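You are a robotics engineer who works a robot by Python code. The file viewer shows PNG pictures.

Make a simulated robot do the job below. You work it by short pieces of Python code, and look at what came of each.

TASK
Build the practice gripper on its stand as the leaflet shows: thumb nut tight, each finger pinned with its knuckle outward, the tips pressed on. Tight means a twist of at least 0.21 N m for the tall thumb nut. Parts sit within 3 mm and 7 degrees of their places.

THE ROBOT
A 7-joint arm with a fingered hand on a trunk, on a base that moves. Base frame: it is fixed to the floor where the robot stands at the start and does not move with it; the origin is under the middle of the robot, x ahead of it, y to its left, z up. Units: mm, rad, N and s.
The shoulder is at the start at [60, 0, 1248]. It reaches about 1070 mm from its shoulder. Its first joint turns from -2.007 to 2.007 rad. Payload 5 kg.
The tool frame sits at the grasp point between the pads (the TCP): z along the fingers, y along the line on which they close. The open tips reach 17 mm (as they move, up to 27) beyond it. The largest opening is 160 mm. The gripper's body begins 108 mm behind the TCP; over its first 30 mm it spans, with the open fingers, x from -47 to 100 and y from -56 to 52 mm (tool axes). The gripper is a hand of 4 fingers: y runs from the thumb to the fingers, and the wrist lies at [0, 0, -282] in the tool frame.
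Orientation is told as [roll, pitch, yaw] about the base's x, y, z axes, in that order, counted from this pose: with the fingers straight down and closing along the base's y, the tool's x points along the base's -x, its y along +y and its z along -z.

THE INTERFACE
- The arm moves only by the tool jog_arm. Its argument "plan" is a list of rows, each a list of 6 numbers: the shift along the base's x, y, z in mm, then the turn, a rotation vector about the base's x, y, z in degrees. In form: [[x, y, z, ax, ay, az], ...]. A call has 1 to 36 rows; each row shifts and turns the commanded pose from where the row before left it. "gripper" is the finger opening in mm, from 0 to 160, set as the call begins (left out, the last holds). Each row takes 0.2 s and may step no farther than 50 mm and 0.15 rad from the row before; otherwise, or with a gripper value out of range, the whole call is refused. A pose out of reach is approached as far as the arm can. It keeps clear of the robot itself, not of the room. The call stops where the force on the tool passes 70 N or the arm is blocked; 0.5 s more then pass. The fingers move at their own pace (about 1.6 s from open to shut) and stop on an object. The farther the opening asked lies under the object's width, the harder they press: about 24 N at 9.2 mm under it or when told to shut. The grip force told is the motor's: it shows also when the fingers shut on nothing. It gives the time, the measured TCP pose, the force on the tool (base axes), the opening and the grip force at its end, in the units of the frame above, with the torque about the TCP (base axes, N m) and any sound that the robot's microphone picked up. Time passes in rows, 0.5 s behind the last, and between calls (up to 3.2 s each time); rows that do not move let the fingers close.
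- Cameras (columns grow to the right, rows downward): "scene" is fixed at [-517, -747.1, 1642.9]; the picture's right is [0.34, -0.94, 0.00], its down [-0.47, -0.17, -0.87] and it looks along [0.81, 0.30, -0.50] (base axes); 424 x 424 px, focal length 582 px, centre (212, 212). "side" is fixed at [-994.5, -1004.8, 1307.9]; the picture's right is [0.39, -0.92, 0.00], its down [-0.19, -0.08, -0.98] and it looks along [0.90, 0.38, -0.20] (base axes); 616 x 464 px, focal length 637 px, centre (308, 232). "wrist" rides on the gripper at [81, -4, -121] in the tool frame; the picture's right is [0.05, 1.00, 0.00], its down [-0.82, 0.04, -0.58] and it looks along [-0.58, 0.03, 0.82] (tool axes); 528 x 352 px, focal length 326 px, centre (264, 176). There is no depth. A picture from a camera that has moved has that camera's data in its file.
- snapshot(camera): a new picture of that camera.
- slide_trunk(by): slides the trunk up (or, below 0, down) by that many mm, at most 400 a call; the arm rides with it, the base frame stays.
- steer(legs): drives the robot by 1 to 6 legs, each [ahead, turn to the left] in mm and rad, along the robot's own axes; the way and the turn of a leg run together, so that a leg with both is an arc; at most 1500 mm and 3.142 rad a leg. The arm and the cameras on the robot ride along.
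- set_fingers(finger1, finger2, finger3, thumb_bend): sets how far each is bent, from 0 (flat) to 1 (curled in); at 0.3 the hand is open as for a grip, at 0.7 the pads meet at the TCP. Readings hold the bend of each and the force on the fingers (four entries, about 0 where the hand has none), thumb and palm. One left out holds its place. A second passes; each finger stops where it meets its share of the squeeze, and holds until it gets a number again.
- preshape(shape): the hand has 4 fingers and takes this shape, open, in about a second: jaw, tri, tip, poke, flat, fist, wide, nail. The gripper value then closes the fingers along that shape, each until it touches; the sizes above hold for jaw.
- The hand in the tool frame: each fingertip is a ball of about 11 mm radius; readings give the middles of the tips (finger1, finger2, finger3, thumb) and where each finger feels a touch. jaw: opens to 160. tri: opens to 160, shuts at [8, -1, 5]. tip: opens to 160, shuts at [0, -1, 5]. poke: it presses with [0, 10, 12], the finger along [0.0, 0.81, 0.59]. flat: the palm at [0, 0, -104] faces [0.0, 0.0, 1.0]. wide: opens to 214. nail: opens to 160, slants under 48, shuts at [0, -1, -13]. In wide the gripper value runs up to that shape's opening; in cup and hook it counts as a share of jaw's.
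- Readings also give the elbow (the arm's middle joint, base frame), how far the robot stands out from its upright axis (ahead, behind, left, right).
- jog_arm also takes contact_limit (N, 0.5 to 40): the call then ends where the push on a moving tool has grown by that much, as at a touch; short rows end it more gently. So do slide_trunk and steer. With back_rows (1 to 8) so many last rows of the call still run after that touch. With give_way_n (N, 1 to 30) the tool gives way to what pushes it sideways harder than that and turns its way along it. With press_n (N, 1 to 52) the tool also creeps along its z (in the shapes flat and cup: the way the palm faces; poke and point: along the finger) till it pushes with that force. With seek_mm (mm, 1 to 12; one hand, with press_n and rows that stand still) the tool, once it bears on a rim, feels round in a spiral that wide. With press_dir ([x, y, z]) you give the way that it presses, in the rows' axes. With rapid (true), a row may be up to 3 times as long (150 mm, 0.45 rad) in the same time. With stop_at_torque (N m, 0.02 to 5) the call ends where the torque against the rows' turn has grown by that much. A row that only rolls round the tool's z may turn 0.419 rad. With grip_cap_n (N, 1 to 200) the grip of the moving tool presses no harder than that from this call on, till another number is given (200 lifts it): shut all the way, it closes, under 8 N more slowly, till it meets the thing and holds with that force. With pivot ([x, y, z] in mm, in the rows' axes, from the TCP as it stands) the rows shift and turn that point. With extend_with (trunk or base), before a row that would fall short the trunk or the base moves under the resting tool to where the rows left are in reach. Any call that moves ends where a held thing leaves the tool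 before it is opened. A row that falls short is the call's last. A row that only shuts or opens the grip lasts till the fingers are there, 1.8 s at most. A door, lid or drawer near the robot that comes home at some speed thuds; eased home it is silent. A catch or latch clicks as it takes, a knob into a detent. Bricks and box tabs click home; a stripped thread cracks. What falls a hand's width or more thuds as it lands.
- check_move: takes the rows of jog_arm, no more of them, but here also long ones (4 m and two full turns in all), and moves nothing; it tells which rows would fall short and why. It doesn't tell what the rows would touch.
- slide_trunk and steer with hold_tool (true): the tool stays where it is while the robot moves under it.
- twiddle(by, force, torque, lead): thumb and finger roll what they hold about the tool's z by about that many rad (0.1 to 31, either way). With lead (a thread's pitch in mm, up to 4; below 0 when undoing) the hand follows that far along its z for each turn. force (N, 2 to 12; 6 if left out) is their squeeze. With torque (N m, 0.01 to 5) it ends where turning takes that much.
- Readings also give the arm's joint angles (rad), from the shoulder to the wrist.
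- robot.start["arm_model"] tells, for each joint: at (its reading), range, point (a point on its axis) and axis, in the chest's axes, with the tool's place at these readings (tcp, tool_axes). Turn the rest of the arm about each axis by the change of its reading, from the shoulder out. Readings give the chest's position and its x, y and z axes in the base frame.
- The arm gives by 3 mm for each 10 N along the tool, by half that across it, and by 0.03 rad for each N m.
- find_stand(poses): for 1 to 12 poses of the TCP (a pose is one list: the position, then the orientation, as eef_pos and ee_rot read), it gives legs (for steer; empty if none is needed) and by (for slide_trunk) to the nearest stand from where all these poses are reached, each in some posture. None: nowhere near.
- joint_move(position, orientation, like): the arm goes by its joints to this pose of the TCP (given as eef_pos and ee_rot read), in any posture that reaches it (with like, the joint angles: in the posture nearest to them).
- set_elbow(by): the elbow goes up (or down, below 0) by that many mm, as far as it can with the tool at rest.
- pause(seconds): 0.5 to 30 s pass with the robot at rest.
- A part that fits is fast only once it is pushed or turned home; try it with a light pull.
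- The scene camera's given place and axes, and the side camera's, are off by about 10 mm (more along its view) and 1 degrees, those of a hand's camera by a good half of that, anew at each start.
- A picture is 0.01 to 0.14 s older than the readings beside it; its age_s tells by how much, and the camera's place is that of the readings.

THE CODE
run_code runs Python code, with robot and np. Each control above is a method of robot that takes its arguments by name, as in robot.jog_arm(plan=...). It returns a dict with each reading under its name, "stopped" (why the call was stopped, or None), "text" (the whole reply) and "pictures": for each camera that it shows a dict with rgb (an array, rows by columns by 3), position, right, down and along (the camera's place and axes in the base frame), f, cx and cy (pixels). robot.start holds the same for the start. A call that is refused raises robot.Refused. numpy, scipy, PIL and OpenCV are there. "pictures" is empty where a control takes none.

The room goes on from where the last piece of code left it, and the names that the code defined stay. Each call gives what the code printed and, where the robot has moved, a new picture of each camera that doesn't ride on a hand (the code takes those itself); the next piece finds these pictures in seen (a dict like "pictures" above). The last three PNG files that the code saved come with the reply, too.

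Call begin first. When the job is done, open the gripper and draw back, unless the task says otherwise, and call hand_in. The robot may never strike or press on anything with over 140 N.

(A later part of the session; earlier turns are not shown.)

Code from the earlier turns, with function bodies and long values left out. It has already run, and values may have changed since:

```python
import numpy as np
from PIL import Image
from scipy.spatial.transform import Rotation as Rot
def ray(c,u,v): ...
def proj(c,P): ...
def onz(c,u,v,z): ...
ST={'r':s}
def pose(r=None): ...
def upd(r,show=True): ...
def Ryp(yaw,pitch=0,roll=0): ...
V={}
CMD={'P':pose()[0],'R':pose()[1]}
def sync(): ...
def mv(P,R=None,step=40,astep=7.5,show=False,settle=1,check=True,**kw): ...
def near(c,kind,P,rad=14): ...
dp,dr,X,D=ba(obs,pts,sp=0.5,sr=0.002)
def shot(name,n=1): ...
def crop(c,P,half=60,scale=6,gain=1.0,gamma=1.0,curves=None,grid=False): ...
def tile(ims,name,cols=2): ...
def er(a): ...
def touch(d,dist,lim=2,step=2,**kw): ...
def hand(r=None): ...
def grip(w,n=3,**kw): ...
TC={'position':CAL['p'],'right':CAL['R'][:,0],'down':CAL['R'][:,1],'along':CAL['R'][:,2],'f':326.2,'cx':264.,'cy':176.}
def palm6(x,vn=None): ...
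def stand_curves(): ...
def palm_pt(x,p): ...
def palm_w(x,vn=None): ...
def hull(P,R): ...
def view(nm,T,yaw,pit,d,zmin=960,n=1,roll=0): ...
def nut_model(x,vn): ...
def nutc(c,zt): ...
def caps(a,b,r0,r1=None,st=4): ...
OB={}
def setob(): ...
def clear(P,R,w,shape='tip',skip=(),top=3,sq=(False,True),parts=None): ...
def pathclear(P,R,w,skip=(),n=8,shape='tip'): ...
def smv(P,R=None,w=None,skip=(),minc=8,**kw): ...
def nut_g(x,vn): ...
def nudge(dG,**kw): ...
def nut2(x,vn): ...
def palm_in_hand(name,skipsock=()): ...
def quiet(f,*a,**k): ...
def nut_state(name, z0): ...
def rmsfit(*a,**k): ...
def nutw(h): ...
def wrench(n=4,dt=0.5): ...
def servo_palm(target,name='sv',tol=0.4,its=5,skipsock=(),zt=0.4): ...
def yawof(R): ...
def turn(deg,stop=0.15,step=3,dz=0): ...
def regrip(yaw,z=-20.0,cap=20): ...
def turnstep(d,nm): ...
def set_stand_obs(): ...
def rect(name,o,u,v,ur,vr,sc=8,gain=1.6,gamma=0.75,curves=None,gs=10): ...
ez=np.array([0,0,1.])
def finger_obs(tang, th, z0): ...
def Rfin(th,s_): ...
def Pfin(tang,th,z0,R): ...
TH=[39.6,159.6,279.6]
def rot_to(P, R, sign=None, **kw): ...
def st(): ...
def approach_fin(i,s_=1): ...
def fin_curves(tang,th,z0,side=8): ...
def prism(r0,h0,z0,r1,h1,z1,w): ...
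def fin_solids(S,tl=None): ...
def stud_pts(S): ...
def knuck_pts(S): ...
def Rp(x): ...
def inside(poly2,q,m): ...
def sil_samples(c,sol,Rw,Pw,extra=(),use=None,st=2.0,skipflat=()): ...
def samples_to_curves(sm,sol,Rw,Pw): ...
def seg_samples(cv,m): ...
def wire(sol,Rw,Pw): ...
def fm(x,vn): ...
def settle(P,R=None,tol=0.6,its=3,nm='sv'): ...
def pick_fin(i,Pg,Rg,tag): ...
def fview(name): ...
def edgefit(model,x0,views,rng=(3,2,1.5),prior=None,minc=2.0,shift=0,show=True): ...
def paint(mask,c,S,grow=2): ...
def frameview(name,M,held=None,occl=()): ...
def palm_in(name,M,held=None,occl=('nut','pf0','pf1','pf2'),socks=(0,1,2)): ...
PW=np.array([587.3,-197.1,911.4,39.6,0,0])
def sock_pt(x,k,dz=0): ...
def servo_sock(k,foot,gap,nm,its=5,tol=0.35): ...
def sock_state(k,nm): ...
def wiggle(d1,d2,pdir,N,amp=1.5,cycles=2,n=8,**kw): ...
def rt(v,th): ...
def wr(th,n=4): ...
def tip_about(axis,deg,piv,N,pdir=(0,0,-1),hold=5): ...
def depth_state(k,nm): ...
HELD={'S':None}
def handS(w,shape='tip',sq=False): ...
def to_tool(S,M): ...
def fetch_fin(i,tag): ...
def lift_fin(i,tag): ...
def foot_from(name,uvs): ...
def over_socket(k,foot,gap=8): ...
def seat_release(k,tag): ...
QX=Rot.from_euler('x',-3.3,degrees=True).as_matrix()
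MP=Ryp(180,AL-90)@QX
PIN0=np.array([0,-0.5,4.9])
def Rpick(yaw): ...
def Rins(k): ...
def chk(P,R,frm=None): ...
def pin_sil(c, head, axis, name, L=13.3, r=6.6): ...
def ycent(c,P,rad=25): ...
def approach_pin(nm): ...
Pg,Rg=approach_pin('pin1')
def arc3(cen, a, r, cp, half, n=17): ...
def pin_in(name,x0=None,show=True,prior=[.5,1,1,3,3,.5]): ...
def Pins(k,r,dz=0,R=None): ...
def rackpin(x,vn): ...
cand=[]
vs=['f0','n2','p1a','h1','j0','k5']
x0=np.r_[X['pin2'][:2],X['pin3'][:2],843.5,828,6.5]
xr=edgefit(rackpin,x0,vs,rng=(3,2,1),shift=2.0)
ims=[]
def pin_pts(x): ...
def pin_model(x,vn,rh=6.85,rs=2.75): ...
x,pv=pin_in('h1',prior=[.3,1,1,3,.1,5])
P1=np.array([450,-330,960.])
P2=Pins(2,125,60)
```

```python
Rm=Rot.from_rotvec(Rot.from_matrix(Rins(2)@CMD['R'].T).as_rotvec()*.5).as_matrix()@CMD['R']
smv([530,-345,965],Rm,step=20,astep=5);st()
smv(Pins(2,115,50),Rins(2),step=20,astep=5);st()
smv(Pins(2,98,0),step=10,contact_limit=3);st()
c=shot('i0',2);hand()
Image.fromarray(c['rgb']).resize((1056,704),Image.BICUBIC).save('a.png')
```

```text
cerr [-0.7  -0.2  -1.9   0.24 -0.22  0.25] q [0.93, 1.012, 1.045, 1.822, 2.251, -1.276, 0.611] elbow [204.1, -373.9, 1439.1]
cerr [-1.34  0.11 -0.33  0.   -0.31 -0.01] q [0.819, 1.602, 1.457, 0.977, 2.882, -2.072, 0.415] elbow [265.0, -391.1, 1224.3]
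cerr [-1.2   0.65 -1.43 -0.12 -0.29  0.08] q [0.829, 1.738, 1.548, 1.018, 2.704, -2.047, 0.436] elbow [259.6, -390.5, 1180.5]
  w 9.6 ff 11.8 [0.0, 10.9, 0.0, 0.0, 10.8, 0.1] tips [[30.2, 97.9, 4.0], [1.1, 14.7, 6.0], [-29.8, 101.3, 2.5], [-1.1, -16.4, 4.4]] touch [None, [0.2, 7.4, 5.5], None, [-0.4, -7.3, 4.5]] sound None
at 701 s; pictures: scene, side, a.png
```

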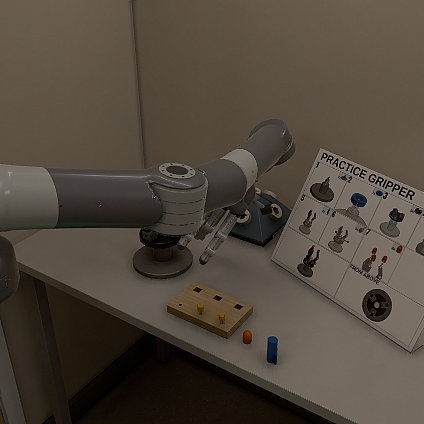

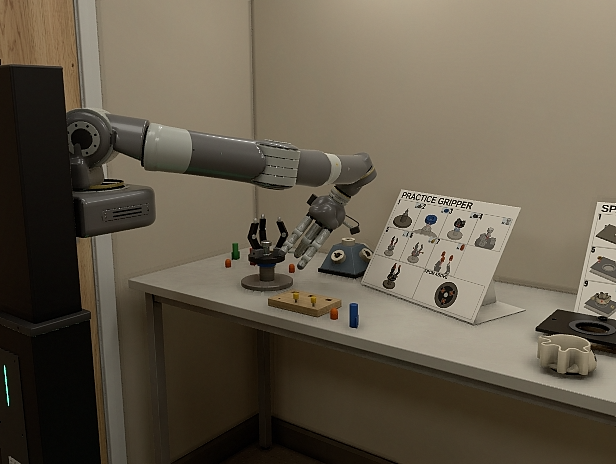

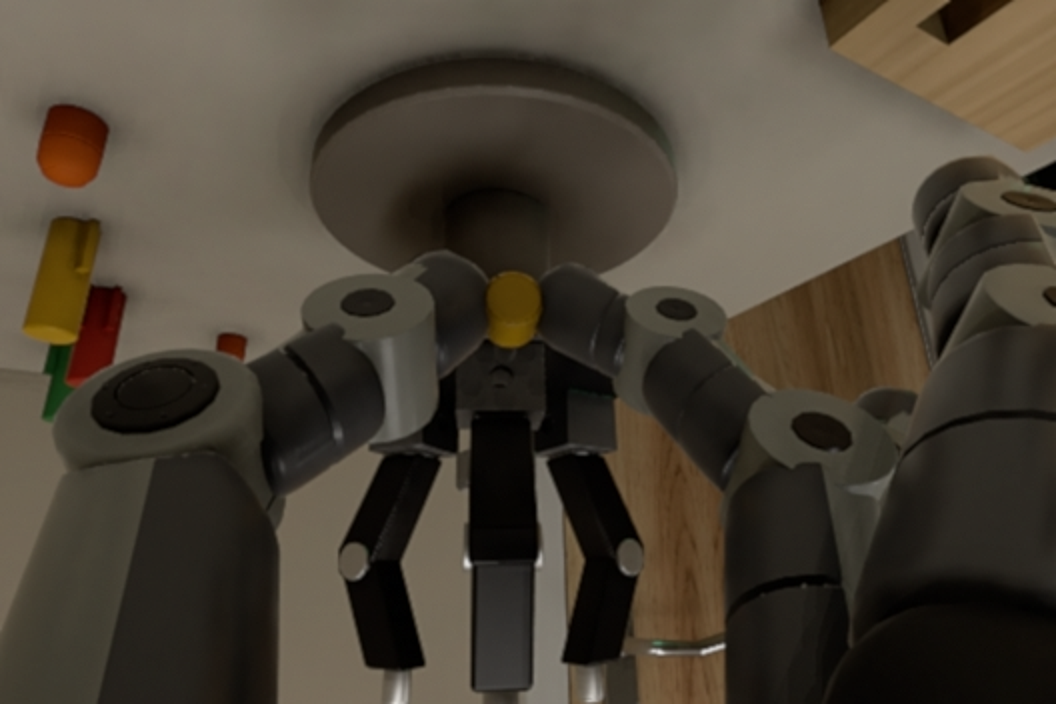

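```python
c=shot('i0',5)
def holec(k,r=48.2,z=900.4,rad=3.5,t0=0):
    t=np.linspace(0,2*np.pi,25)[:,None]
    return np.r_[PW[:2],0]+er(TH[k])*r+ez*z+er(TH[k]+90)*t0+rad*(er(TH[k]+90)*np.cos(t)+ez*np.sin(t))
tile([crop(c,(252,182),32,12,gain=3,gamma=.8),crop(c,(252,182),32,12,gain=3,gamma=.8,curves=[holec(2)]+[cv for cv,m in palm6(PW)])],'a.png')
print(robot.start['arm_model'] if 0 else [j['range'] for j in robot.start['arm_model']['joints']] if 'joints' in robot.start['arm_model'] else robot.start['arm_model'].keys())
print(chk(Pins(2,58),Rins(2)))
```

```text
dict_keys(['at', 'range', 'point', 'axis', 'slides', 'tcp', 'tool_axes'])
every row is in reach
at 701 s; pictures: scene, side, a.png
```

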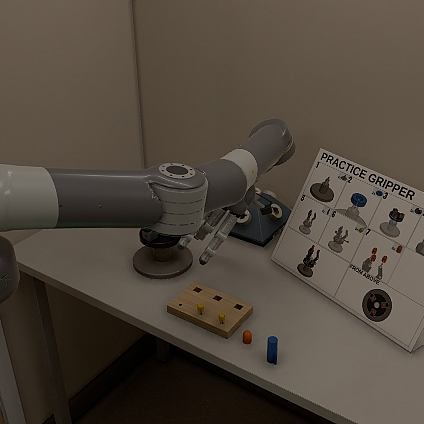

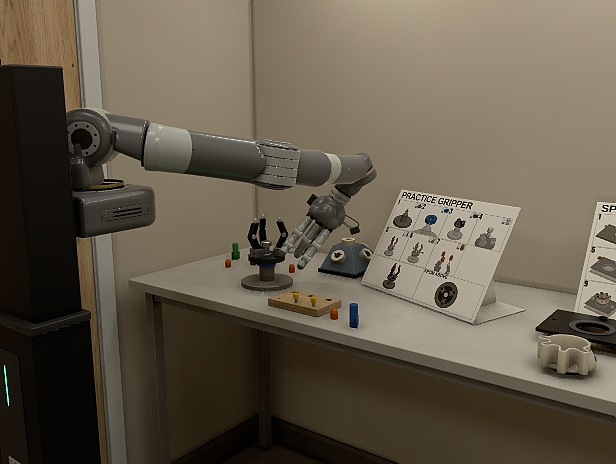

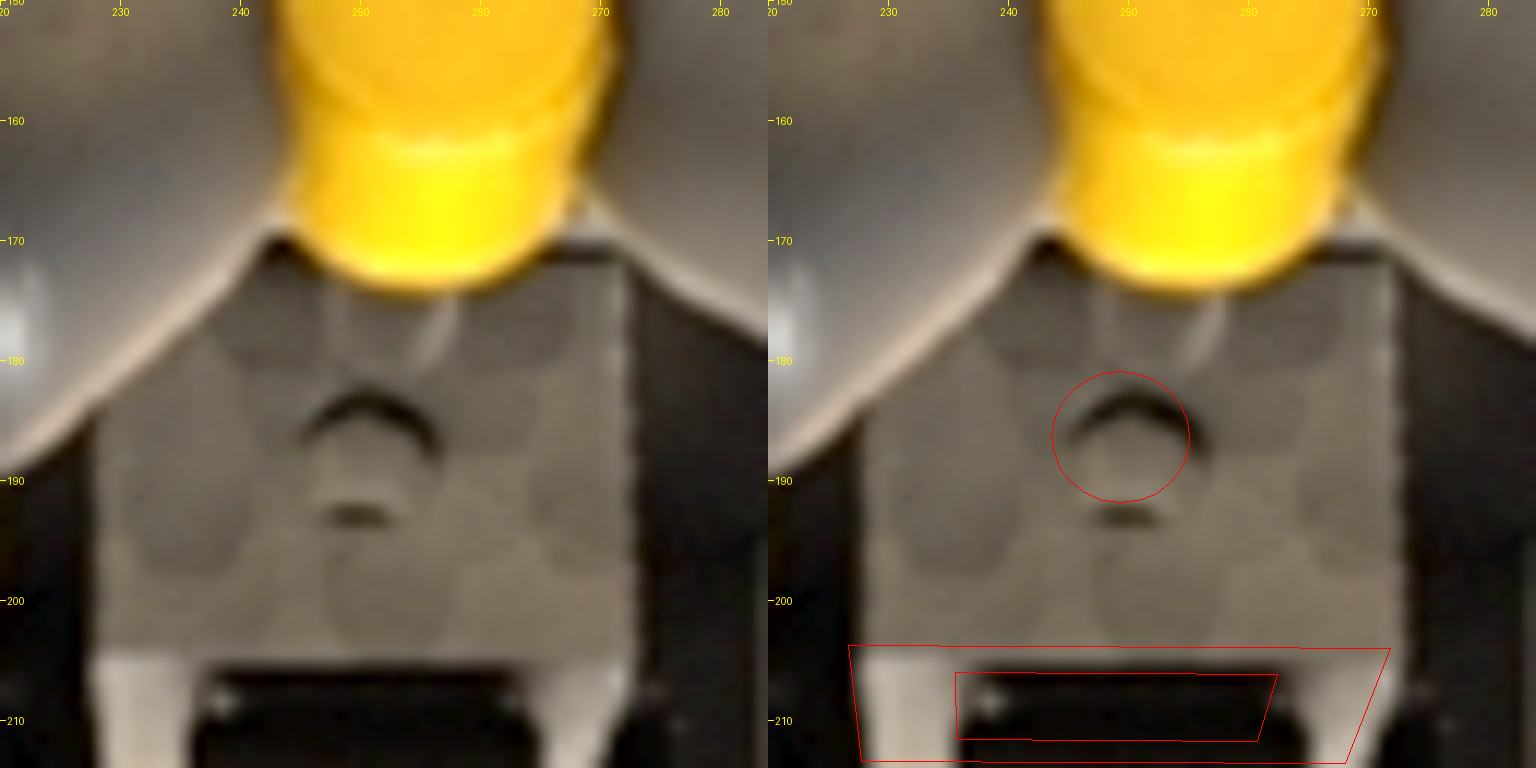

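```python
def pview(name):
    c={k:(MP@v if isinstance(v,np.ndarray) else v) for k,v in TC.items()};c['rgb']=V[name]['rgb'];c['Rg']=V[name]['R']@MP.T;V['P'+name]=c;return 'P'+name
def onplane(c,u,v,p0,n):
    o,d=ray(c,u,v);return o+d*((p0-o)@n)/(d@n)
def face_pred(name,k):
    c=V[name];pv=pview(name);Rg_=V[pv]['Rg']
    h=Rg_.T@(np.r_[PW[:2],0]+er(TH[k])*48.2+ez*900.4-c['P']);A=Rg_.T@Rot.from_euler('z',TH[k],degrees=True).as_matrix()
    return h,A,pv
h,A,pv=face_pred('i0',2);print(h,np.degrees(Rot.from_matrix(A).as_rotvec()))
for nm,uv in dict(hole=(250.7,188.1),tl=(227.3,204.6),tr=(273.2,205.2),ht=(250.7,182.3),hb=(250,194),hl=(245,187.5),hr=(256.7,188.5)).items():
    print(nm,A.T@(onplane(V[pv],*uv,h,A[:,0])-h))
print(pin_pts(x))
x2,_=pin_in('i0',x0=x,prior=[.3,1,1,3,2,.1]);print(pin_pts(x2))
```

```text
[-51.23   0.94  -3.1 ] [-0.34  0.19 -0.07]
hole [-0.   -0.78  1.06]
tl [-0.   13.12 11.51]
tr [ -0.   -14.3   11.69]
ht [-0.   -0.78 -2.66]
hb [-0.   -0.36  4.81]
hl [0.   2.69 0.72]
hr [-0.   -4.44  1.28]
(array([-4.67, -0.63, -3.92]), array([-1.  ,  0.01, -0.  ]), array([-36.36,  -0.23,  -3.94]))
fit [-3.93 -0.44 -3.43 -0.52  1.47 24.47] rms px 0.36 n 41 shifts 
(array([-3.93, -0.44, -3.43]), array([-1.  ,  0.01,  0.03]), array([-35.59,  -0.15,  -2.61]))
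at 701 s; pictures: none, as the robot has not moved
```

```python
PE=np.array([-36.4,-0.23,-3.94])
def face_model(A):
    def m(x,vn):
        p=lambda t,z:np.array(x[:3])+A@np.array([0,t,z]);W=13.7;H=10.5
        return [(np.array([p(W,0),p(W,9)]),8),(np.array([p(-W,0),p(-W,9)]),8),(np.array([p(9.5,H),p(12.7,H)]),5),(np.array([p(-9.5,H),p(-12.7,H)]),5)]
    return m
def face_in(name,k,off=np.zeros(3),show=False):
    h,A,pv=face_pred(name,k);m=face_model(A)
    x=edgefit(m,h+off,[pv],rng=(3.5,2,1),prior=[.3,2,2],show=show,minc=1.0)
    t=np.linspace(0,2*np.pi,25)[:,None]
    ST['fc']=[cv for cv,_ in m(x,pv)]+[x+3.55*(A[:,1]*np.cos(t)+A[:,2]*np.sin(t)),PE+2.7*(np.array([0,1,0])*np.cos(t)+ez*np.sin(t))]
    ST['fA']=A;ST['fpred']=h
    return x,pv
xf,pv=face_in('i0',2,show=True);print(xf,xf-PE)
def hmove(d,**kw):
    return mv(CMD['P']+CMD['R']@MP.T@np.array(d,float),check=False,**kw)
e=xf-PE;hmove([e[0]+4,e[1],e[2]],step=4,contact_limit=3)
c=shot('i1',3);xf,pv=face_in('i1',2,show=True);print(xf-PE,ST['fpred']-PE)
tile([crop(pv,(252,182),32,12,gain=3,gamma=.8),crop(pv,(252,182),32,12,gain=3,gamma=.8,curves=ST['fc'])],'a.png')
```

```text
fit [-52.14   0.2   -2.21] rms px 0.29 n 30 shifts 
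[-52.14   0.2   -2.21] [-15.74   0.43   1.73]
fit [-39.21  -0.62  -4.85] rms px 0.28 n 27 shifts 
[-2.81 -0.39 -0.91] [-2.66  0.45 -1.7 ]
at 702 s; pictures: scene, side, a.png
```

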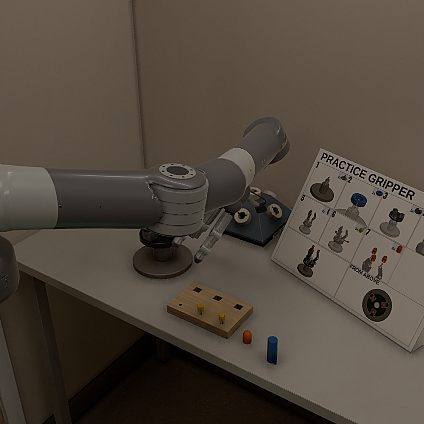

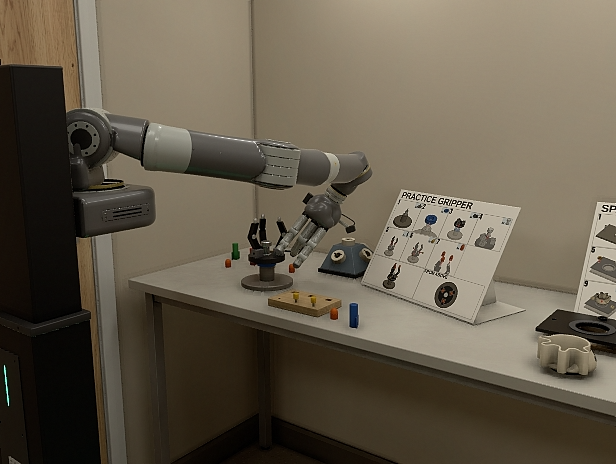

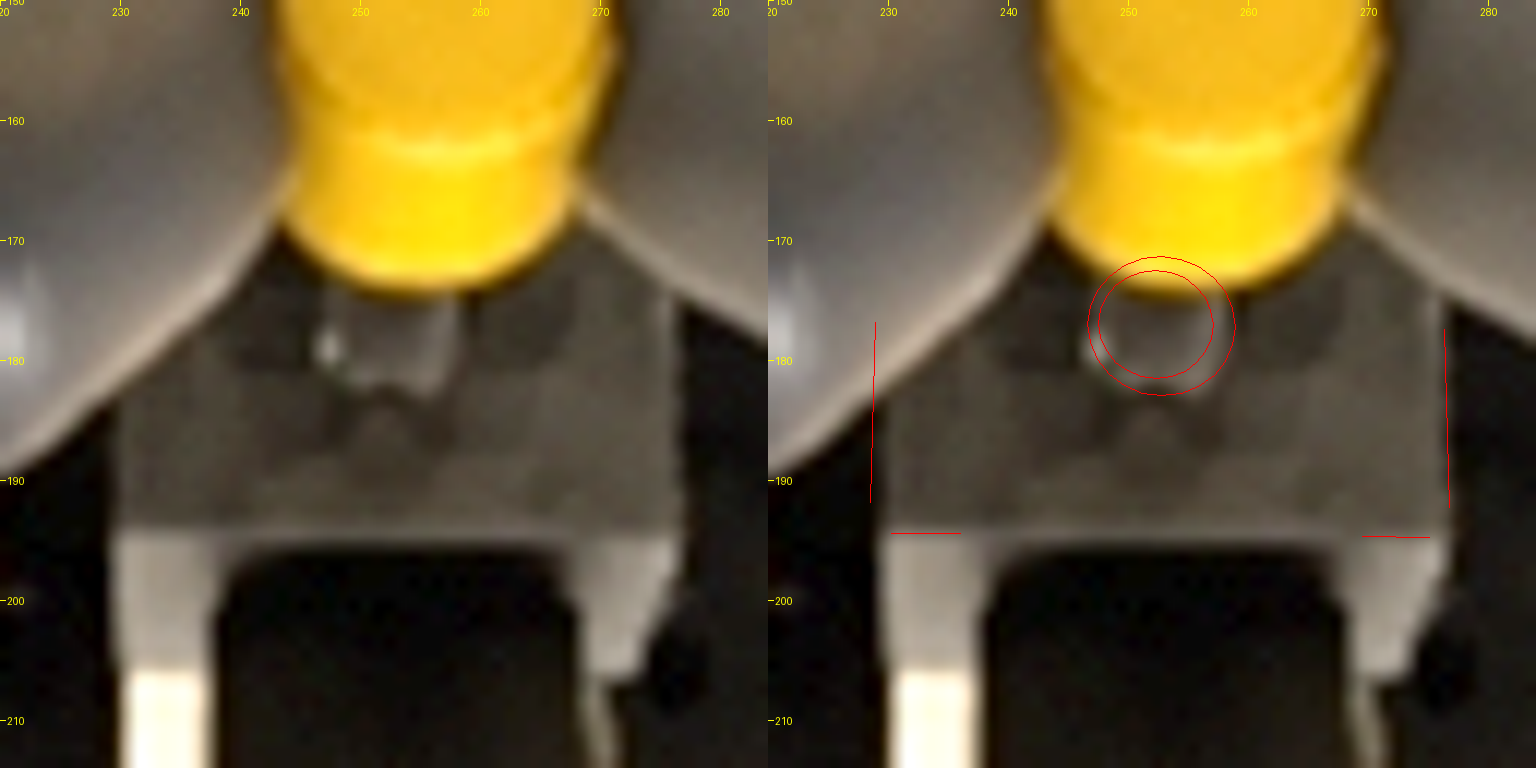

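```python
def look(nm,k,n=2):
    shot(nm,n);xf,pv=face_in(nm,k);print(nm,'hole-end',xf-PE,'pred',ST['fpred']-PE,ST['fit'],'F',ST['r']['force'],'touch',ST['r'].get('touch'))
    return xf-PE,crop(pv,(252,175),36,7,gain=3,gamma=.8,curves=ST['fc'][:4])
hmove([0,-.3,-.8]);e,im1=look('i2',2)
if abs(e[1])>.4 or abs(e[2])>.4:
    hmove([0,e[1]*.8,e[2]*.8]);e,im1=look('i2',2)
r=touch(-er(TH[2]),7,lim=2.5,step=1);print(r['stopped'])
e,im2=look('i3',2);print(wrench(2))
tile([im1,im2],'a.png')
```

```text
i2 hole-end [-3.79  0.06 -1.07] pred [-3.91  1.6  -1.83] (0.22, 25) F [0.0, 0.2, -0.2] touch [None, [0.3, 7.1, 5.2], None, [-0.3, -7.1, 3.7]]
i2 hole-end [-3.82  0.27  0.39] pred [-3.51  1.08 -0.47] (0.26, 29) F [-0.2, -0.5, 0.3] touch [None, [-0.6, 6.9, 5.5], None, [0.1, -7.1, 4.9]]
t 704.6 pos [600.3, -277.9, 905.3] rot [0.053, -0.608, 1.74] F [0.8, 0.0, 0.9] M [-0.01, -0.06, 0.0] w 9.6 ff 11.6 stop None
None
i3 hole-end [3.27 0.37 0.18] pred [ 3.33  1.27 -0.71] (0.23, 27) F [0.8, 0.0, 0.9] touch [None, [0.2, 7.5, 4.7], None, [-0.7, -7.3, 4.1]]
(array([-0.12,  0.07, -0.3 ]), array([ 0.01, -0.01,  0.01]))
at 706 s; pictures: scene, side, a.png
```

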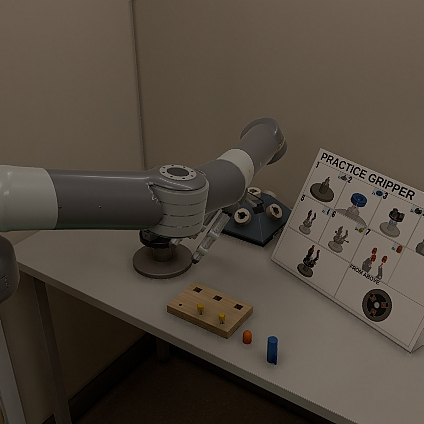

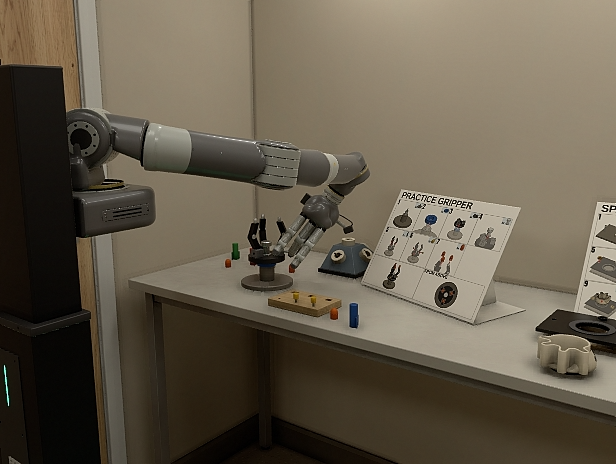

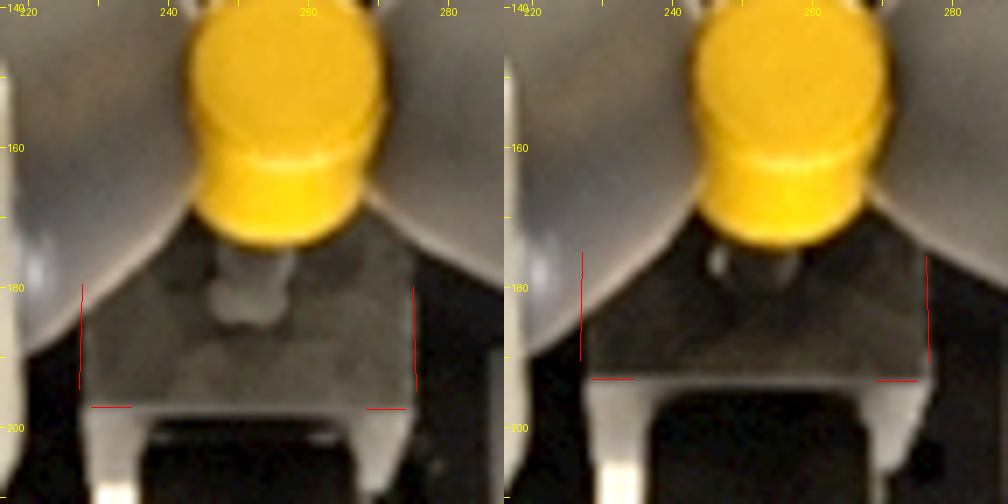

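```python
def rpinch(k,c=None):
    P,R=(c['P'],c['R']) if c else pose();q=P+R@PIN0-np.r_[PW[:2],0]
    return np.array([q@er(TH[k]),q@er(TH[k]+90),q[2]])
def Fk(k,F): return np.array([np.dot(F,er(TH[k])),np.dot(F,er(TH[k]+90)),F[2]])
ims=[]
for d in (5,5,5):
    r=touch(-er(TH[2]),d,lim=3,step=1)
    e,im=look('i4',2);ims.append(im);print(rpinch(2,V['i4']),Fk(2,wrench(2)[0]))
    if r['stopped']: break
tile(ims,'a.png',3)
```

```text
t 707.1 pos [598.9, -272.7, 903.8] rot [0.053, -0.608, 1.74] F [-0.1, 0.3, 0.1] M [0.0, -0.03, 0.0] w 9.6 ff 12.0 stop None
i4 hole-end [8.95 1.19 1.06] pred [8.97 2.01 0.57] (0.27, 26) F [-0.1, 0.3, 0.1] touch [None, [0.4, 7.1, 5.4], None, [0.4, -7.0, 4.1]]
[ 72.8   -1.56 899.82] [ 0.12  0.27 -0.1 ]
t 709.4 pos [598.6, -267.1, 905.4] rot [0.053, -0.608, 1.74] F [-0.2, -0.3, -0.7] M [0.02, 0.02, -0.01] w 9.6 ff 11.2 stop None
i4 hole-end [14.14  1.81  0.37] pred [14.23  0.52 -0.15] (0.23, 23) F [-0.2, -0.3, -0.7] touch [None, [0.3, 6.8, 4.5], None, [-0.2, -6.9, 3.8]]
[ 67.55  -0.08 900.54] [-0.27  0.08  0.07]
t 711.6 pos [597.6, -263.3, 905.4] rot [0.053, -0.608, 1.74] F [-0.4, -0.8, 0.1] M [0.0, -0.07, -0.03] w 9.6 ff 11.9 stop None
i4 hole-end [18.71  1.64  0.26] pred [18.69  0.76 -0.47] (0.18, 26) F [-0.4, -0.8, 0.1] touch [None, [0.0, 6.9, 4.2], None, [-0.3, -7.0, 4.1]]
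[ 63.09  -0.32 900.83] [ 0.    0.25 -0.23]
at 713 s; pictures: scene, side, a.png
```

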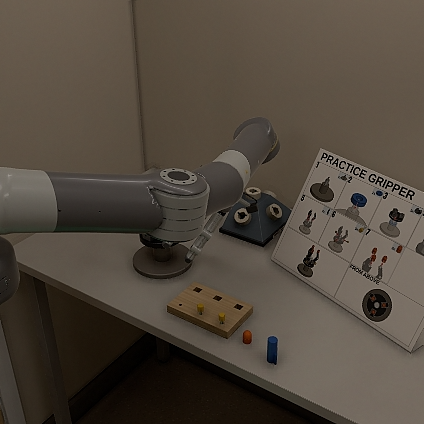

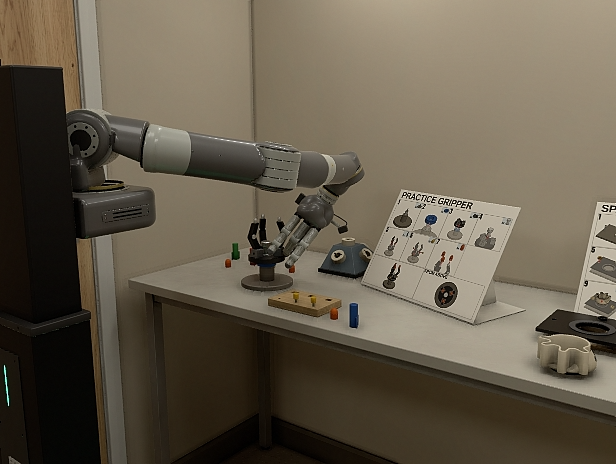

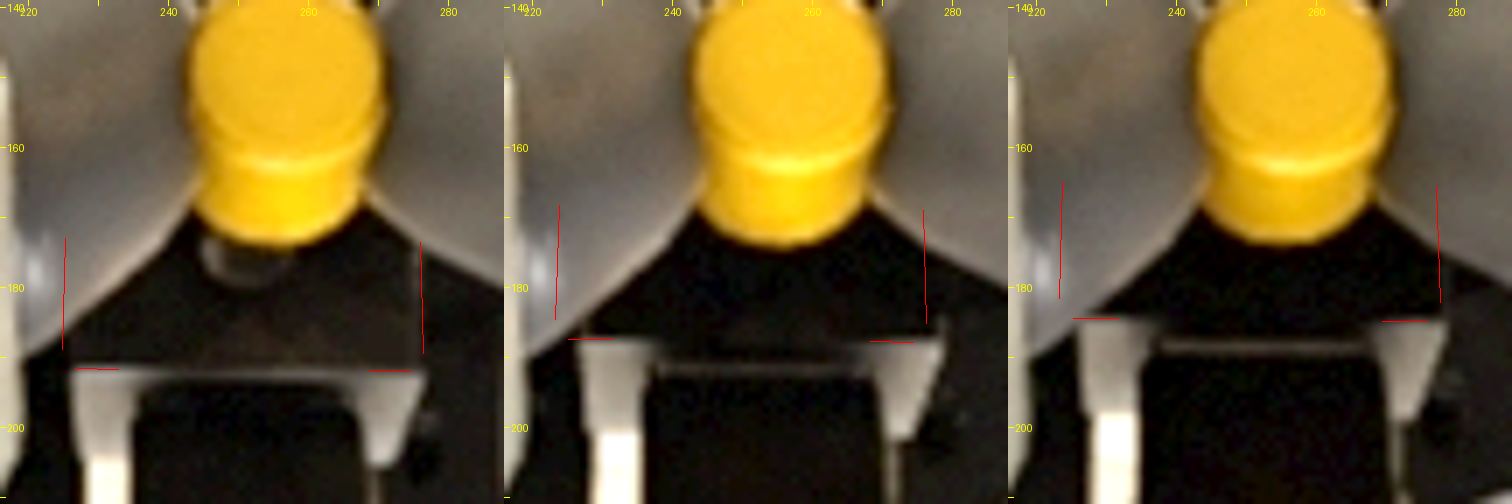

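```python
r=touch(-er(TH[2]),7,lim=3,step=1)
e,im=look('i5',2);print(rpinch(2,V['i5']),Fk(2,wrench(2)[0]));hand()
tile([im,crop('i5',(252,175),72,3,gain=2)[:504,:504] if 0 else crop('i5',(252,175),126,2,gain=2)],'a.png')
```

```text
t 714.7 pos [597.2, -258.3, 904.8] rot [0.053, -0.608, 1.74] F [1.7, -2.0, -1.0] M [-0.01, 0.03, -0.01] w 9.8 ff 12.6 stop stopped in row 7: the force on the tool changed by as much as was asked; the commanded pose now lies on the row's line, as far along as the tool got
i5 hole-end [23.64  0.8   0.4 ] pred [23.56  0.55 -1.41] (0.24, 23) F [1.7, -2.0, -1.0] touch [None, [0.4, 6.7, 6.5], None, [-0.2, -8.2, 4.8]]
[ 58.21  -0.12 901.76] [ 1.69  0.02 -0.01]
  w 9.8 ff 12.1 [0.0, 10.9, 0.1, 0.0, 12.6, 0.1] tips [[30.2, 97.9, 4.0], [1.1, 14.7, 6.0], [-29.8, 101.3, 2.5], [-1.1, -16.4, 4.4]] touch [None, [0.2, 7.1, 5.8], None, [-0.8, -8.5, 5.4]] sound None
at 716 s; pictures: scene, side, a.png
```

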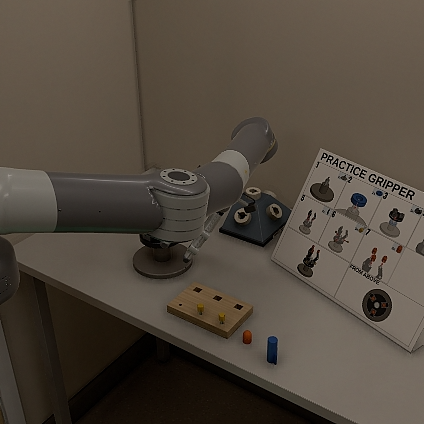

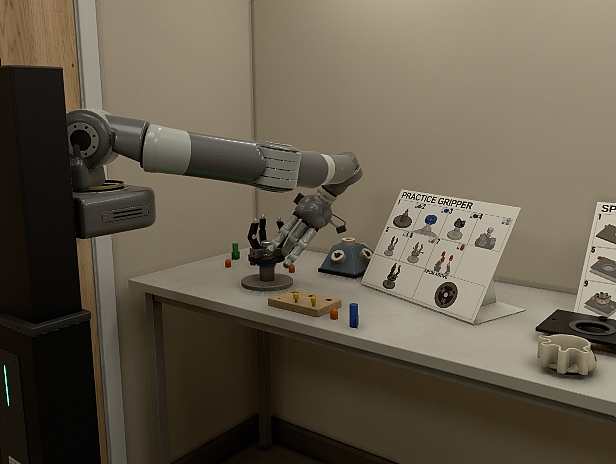

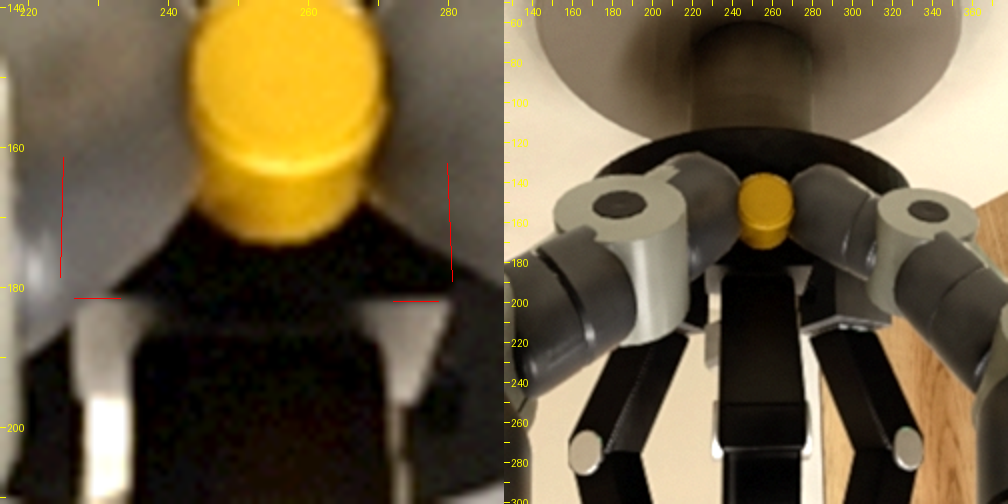

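```python
mv(CMD['P']+er(TH[2])*0.5,check=False)
grip(16,n=3);grip(30,n=3,grip_cap_n=200);HELD['S']=None
c=shot('i6',2);im1=crop(c,(252,165),42,6,gain=2.5,gamma=.8)
mv(CMD['P']+er(TH[2])*26,step=6,contact_limit=3)
c=shot('i7',3);im2=crop(c,(252,180),42,6,gain=2.5,gamma=.8)
xf,pv=face_in('i7',2,show=True)
tile([im1,im2],'a.png')
```

```text
t 717.5 pos [597.5, -258.3, 906.4] rot [0.053, -0.608, 1.74] F [-0.5, -1.6, 0.2] M [0.0, 0.03, 0.0] w 15.6 ff 0.2 stop None
  w 15.6 ff 0.2 [0.0, 0.0, 0.1, 0.0, 0.7, 0.1] tips [[29.0, 101.9, 1.0], [-0.4, 16.9, 5.6], [-29.8, 105.7, -0.2], [0.1, -20.3, 3.8]] touch [None, None, None, [-8.0, -14.3, 9.9]] sound None
t 718.8 pos [597.4, -258.2, 906.3] rot [0.053, -0.608, 1.74] F [1.0, -0.6, -0.1] M [0.03, -0.01, -0.02] w 31.6 ff 0.1 stop None
  w 31.6 ff 0.1 [0.0, 0.0, 0.1, 0.0, 0.0, 0.0] tips [[30.6, 120.8, -11.7], [-0.7, 24.5, 6.5], [-30.1, 124.4, -14.2], [-0.4, -28.1, 3.3]] touch None sound None
fit [-39.7   -0.24  -3.58] rms px 0.33 n 31 shifts
at 720 s; pictures: scene, side, a.png
```

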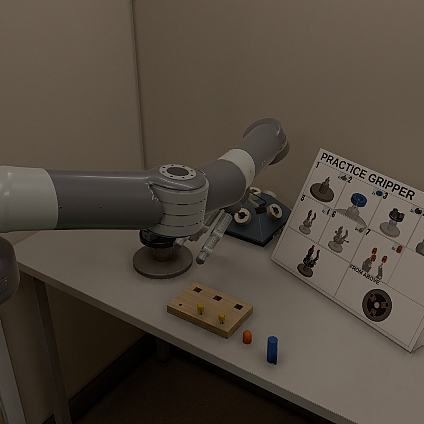

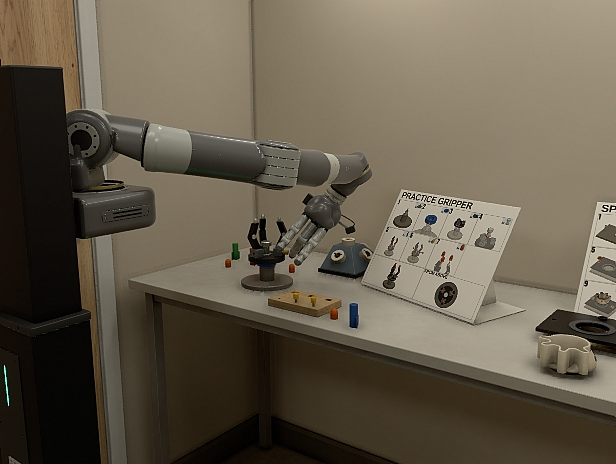

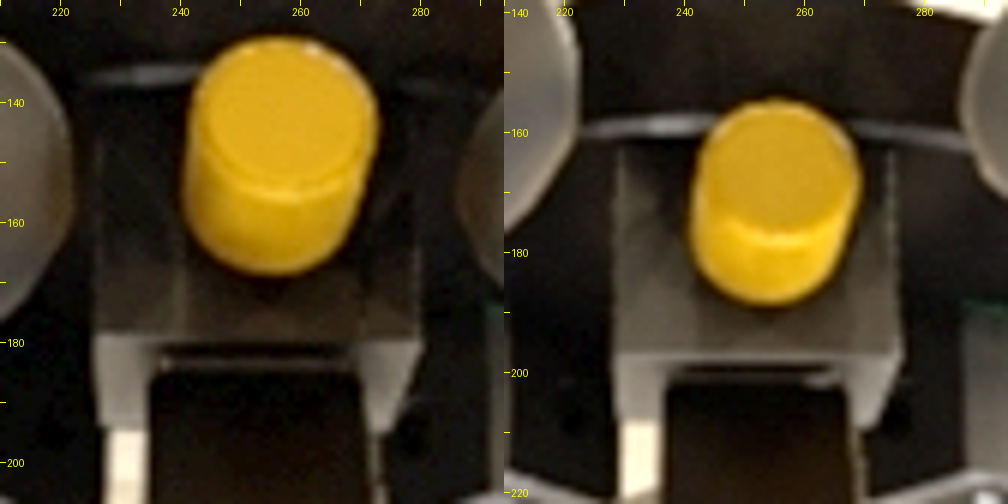

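```python
def ballpos(k):
    P,R=pose();b=np.array(ST['r']['fingertips'][1]);q=P+R@b-np.r_[PW[:2],0]
    return np.array([q@er(TH[k]),q@er(TH[k]+90),q[2]])
def push_pin(k,N=(4,8)):
    B=np.array([0,26.3,6.1]);R=CMD['R']
    P=np.r_[PW[:2],0]+er(TH[k])*86+ez*900.8-R@B
    print(clear(P-er(TH[k])*13,R,30,top=4,sq=(False,)))
    mv(P,step=10,contact_limit=3);settle(P,tol=1.0,its=2);print(ballpos(k))
    r=touch(-er(TH[k]),16,lim=2.5,step=1);print('touch',ballpos(k),Fk(k,wrench(2)[0]));hand()
    for n_ in N:
        r=upd(robot.jog_arm(plan=[[0.]*6]*8,press_n=n_,press_dir=list(map(float,-er(TH[k])))),False)
        print(n_,ballpos(k),Fk(k,r.get('mean force',r['force'])),r.get('sound'),r['stopped'],r['fingertips'][1],r.get('touch'))
        d=er(TH[k]);CMD['P']=CMD['P']+d*((pose()[0]-CMD['P'])@d)
push_pin(2)
c=shot('i8',2);Image.fromarray(c['rgb']).resize((1056,704),Image.BICUBIC).save('a.png')
```

```text
[(14.1, 'f2', 'sock2'), (15.3, 'f2', 'disc'), (17.3, 'f2', 'pf2'), (28.0, 'th', 'disc')]
[ 85.42   1.23 901.59]
t 726.5 pos [625.5, -267.5, 905.2] rot [0.051, -0.606, 1.743] F [0.8, -1.6, -1.1] M [-0.02, -0.07, 0.08] w 30.4 ff 0.0 stop stopped in row 16: the force on the tool changed by as much as was asked; the commanded pose now lies on the row's line, as far along as the tool got
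touch [ 72.08  -0.84 900.38] [ 1.89  0.5  -0.93]
  w 31.1 ff 0.1 [0.0, 2.2, 0.0, 0.1, 0.1, 0.0] tips [[30.2, 124.7, -14.5], [-0.4, 26.4, 7.5], [-30.3, 125.2, -15.1], [-0.4, -28.1, 3.3]] touch [None, [-6.1, 27.4, 16.3], None, None] sound None
4 [ 73.7   -1.09 899.6 ] [ 3.5   0.44 -1.94] None None [0.2, 25.9, 5.9] [None, [-6.8, 26.8, 15.4], None, None]
8 [ 73.76  -1.73 899.45] [ 7.28  0.8  -2.72] None None [0.5, 26.9, 5.8] [None, [-7.4, 26.7, 14.0], None, None]
at 731 s; pictures: scene, side, a.png
```

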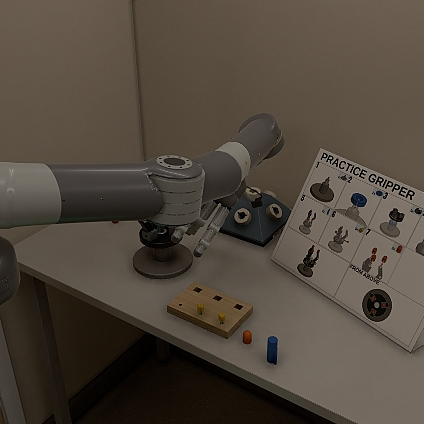

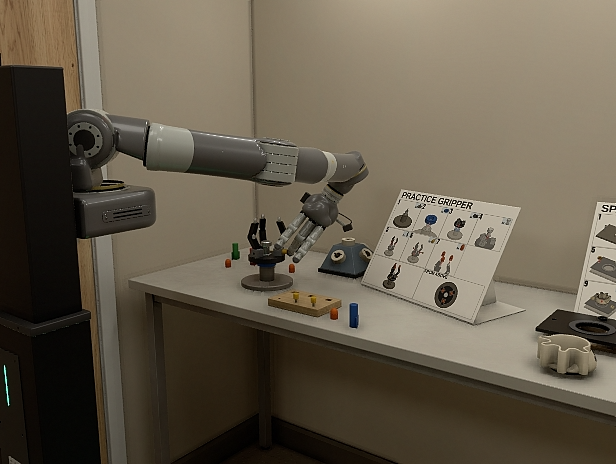

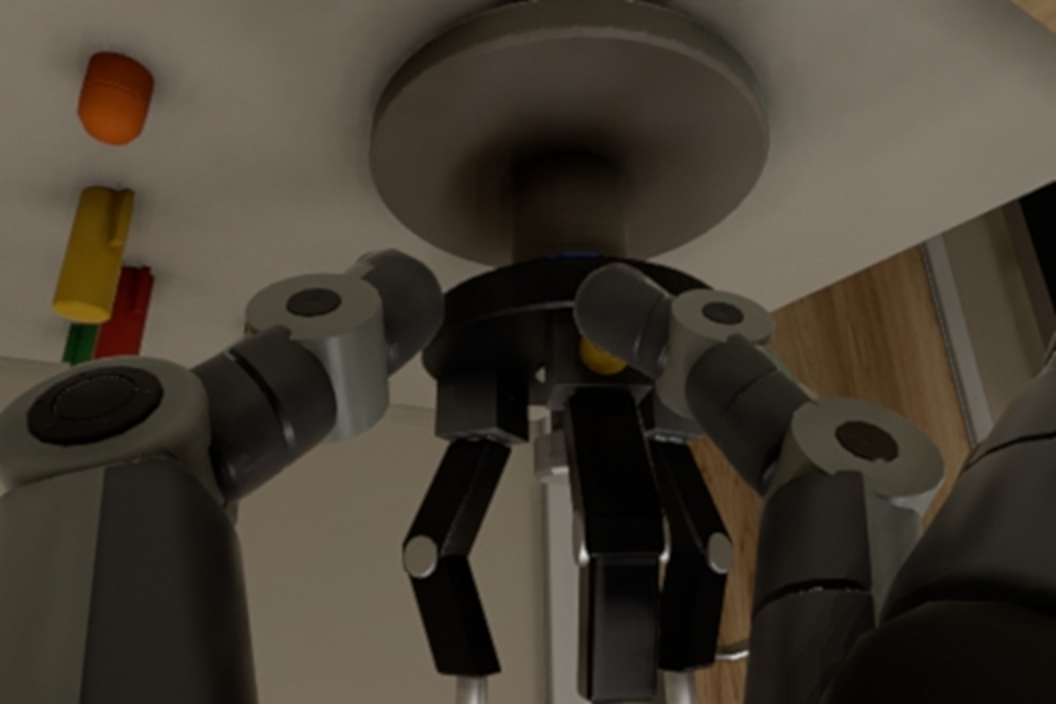

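```python
mv(CMD['P']+er(TH[2])*22,step=8)
OB['pp2']=caps(np.r_[PW[:2],900.8]+er(TH[2])*52,np.r_[PW[:2],900.8]+er(TH[2])*58,7.5)
smv(Pins(2,115,55),step=15,minc=5);st()
Rm=Ryp(99.6,10)@QX
T=np.r_[PW[:2],900.8]+er(TH[2])*55
smv([545,-335,975],Rm,step=20,astep=5);st()
c=shot('i9',3);print(proj(c,T))
Image.fromarray(c['rgb']).resize((1056,704),Image.BICUBIC).save('a.png')
```

```text
cerr [-2.14  5.01 -0.33 -0.17 -0.3   0.08] q [0.834, 1.648, 1.552, 1.011, 2.82, -2.121, 0.49] elbow [258.8, -393.4, 1217.4]
cerr [-1.5   3.2  -0.5   0.13  0.1  -0.21] q [1.033, 1.408, 1.461, 1.792, 2.155, -1.868, 0.93] elbow [186.6, -427.8, 1301.7]
[159.59 207.97]
at 736 s; pictures: scene, side, a.png
```

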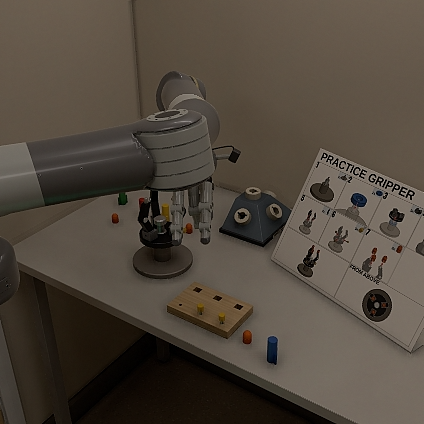

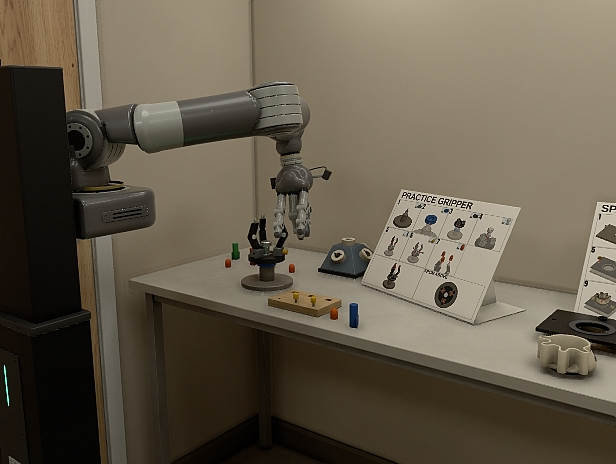

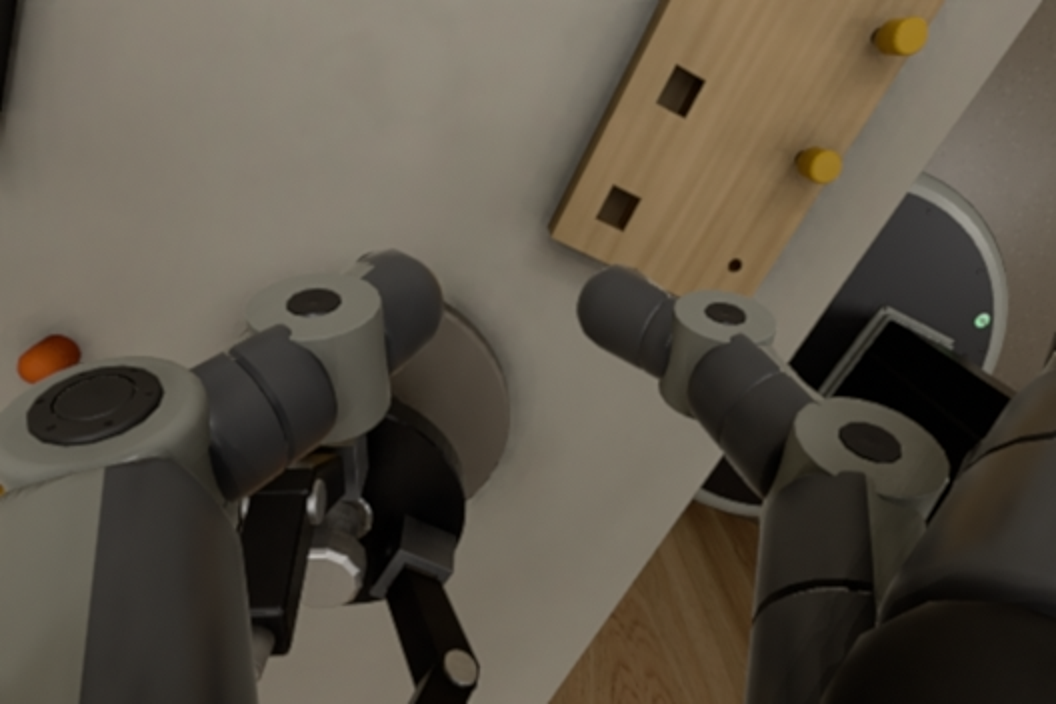

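```python
sync();r=upd(robot.set_elbow(by=120));sync()
for p in('pin2','pin3'):
    uv=ycent(c,X[p]);print(p,X[p],onz(c,*uv,836.5))
smv([450,-350,965],Rpick(95),step=20,astep=5);st()
Pg,Rg=approach_pin('pin2')
c=shot('p2a',2);uv=ycent(c,X['pin2']);print(uv,proj(c,X['pin2']),onz(c,*uv,836.0),clear(Pg,Rg,30,top=5))
Image.fromarray(c['rgb']).resize((1056,704),Image.BICUBIC).save('a.png')
```

```text
t 737.7 pos [543.8, -330.0, 973.2] rot [0.059, 0.172, 1.737] F [0.0, 0.0, -0.7] M [-0.03, 0.0, 0.0] w 31.8 ff 0.0 stop None
pin2 [ 410.03 -369.58  836.5 ] [ 411.2  -368.81  836.5 ]
pin3 [ 396.62 -422.54  836.5 ] [ 397.46 -421.88  836.5 ]
cerr [-1.2  -3.3   1.3  -0.39 -0.19  0.44] q [0.483, 0.892, 0.663, 2.218, 1.852, -1.695, 1.754] elbow [297.7, -270.3, 1461.9]
cerr [ 0.04 -0.61  2.08 -0.4  -0.12  0.29] q [0.522, 0.955, 0.606, 2.29, 1.742, -1.703, 1.866] elbow [299.4, -289.8, 1440.3]
cerr [-0.06 -1.71  0.38 -0.4  -0.06  0.2 ] q [0.469, 1.127, 0.522, 2.197, 1.665, -1.731, 1.955] elbow [330.4, -299.1, 1380.6]
[250.6  178.83] [252.05 179.06] [ 410.84 -369.83  836.  ] [(6.3, 'f3', 'table'), (7.2, 'th', 'pin2'), (8.5, 'th', 'board'), (8.9, 'f2', 'pin2'), (14.4, 'f2', 'board')]
at 744 s; pictures: scene, side, a.png
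```

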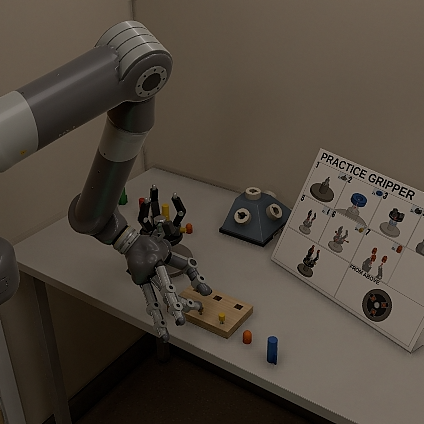

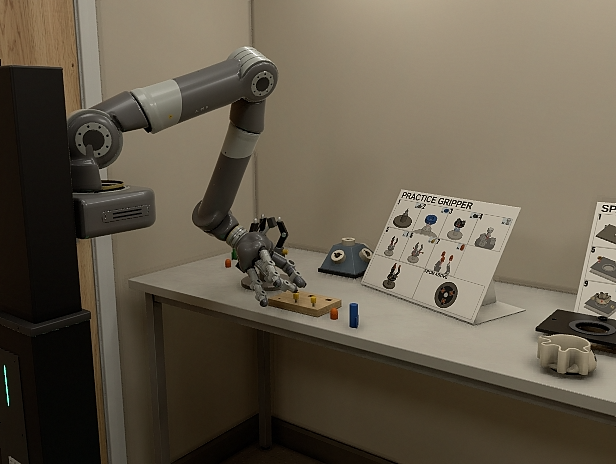

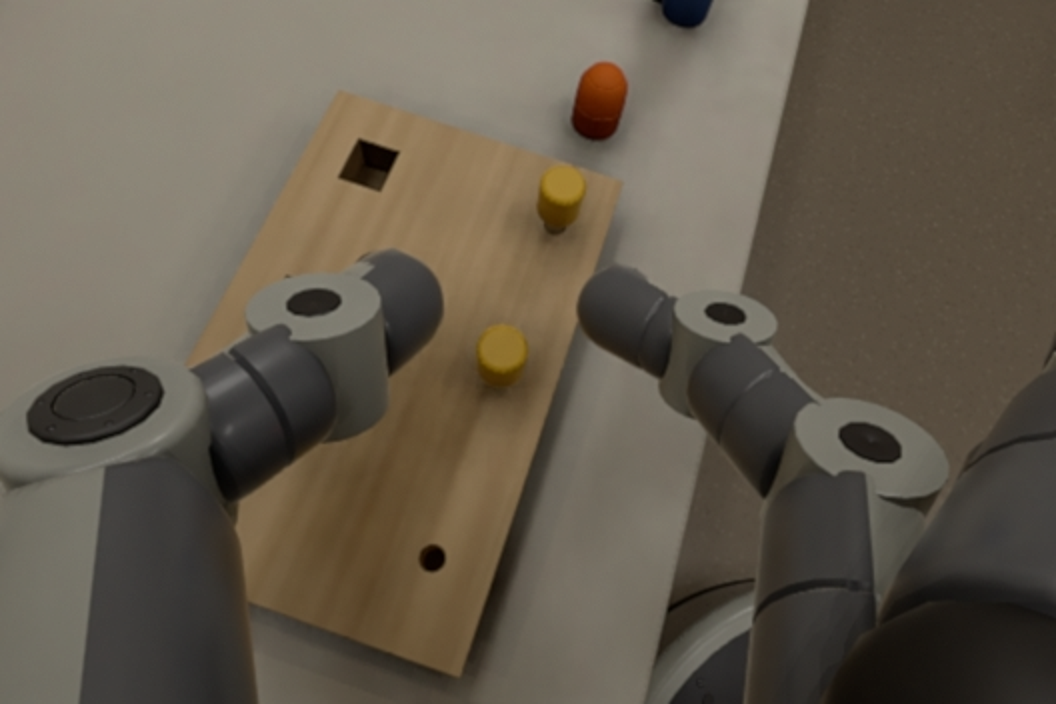

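```python
def pinch_pin(nm,xy):
    R=Rpick(95);X[nm]=np.r_[xy,835.8];Pg=X[nm]+[0,0,1.5]-R@PIN0
    mv(Pg,step=6,contact_limit=3)
    for it in range(4):
        c=shot('pb',1);uv=ycent(c,X[nm])
        e=onz(c,*uv,835.8)-onz(c,256.2,154.6,835.8);e[2]=Pg[2]-c['P'][2]
        print(uv,e)
        if np.abs(e[:2]).max()<0.55 and abs(e[2])<1.1: break
        if it<3: mv(CMD['P']+e*.75,check=False)
    grip(19,n=3);c=shot('pc');im1=crop(c,(255,155),42,6)
    grip(0,n=8,grip_cap_n=12);c=shot('pd');im2=crop(c,(255,155),42,6)
    print(wrench(2));return [im1,im2]
ims=pinch_pin('pin2',[410.7,-369.5]);tile(ims,'a.png')
```

```text
[252.12 159.28] [ 1.75  2.64 -1.64]
[255.54 155.51] [ 0.28  0.5  -1.15]
[255.34 153.46] [ 0.46 -0.55 -0.72]
t 748.8 pos [410.4, -363.7, 840.7] rot [0.057, 0.965, 1.662] F [-0.3, 0.8, 0.8] M [0.0, 0.02, 0.01] w 17.5 ff 0.1 stop None
  w 17.5 ff 0.1 [0.0, 0.0, 0.0, 0.0, 0.0, 0.0] tips [[29.5, 123.6, -15.2], [0.0, 20.4, 6.2], [-30.0, 124.8, -13.9], [0.6, -21.4, 5.9]] touch None sound None
t 751.5 pos [410.4, -363.7, 840.7] rot [0.057, 0.965, 1.662] F [1.3, -0.2, -0.5] M [-0.02, -0.01, 0.0] w 8.6 ff 12.0 stop None
  w 8.6 ff 12.0 [0.1, 11.3, 0.0, 0.0, 11.3, 0.0] tips [[30.2, 97.5, 4.0], [0.2, 14.9, 6.0], [-29.8, 99.2, 3.3], [-0.1, -16.3, 4.0]] touch [None, [-0.7, 7.5, 6.4], None, [0.1, -6.9, 4.0]] sound None
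(array([-0.06, -0.11, -0.05]), array([-0.04, -0.04,  0.  ]))
at 753 s; pictures: scene, side, a.png
```

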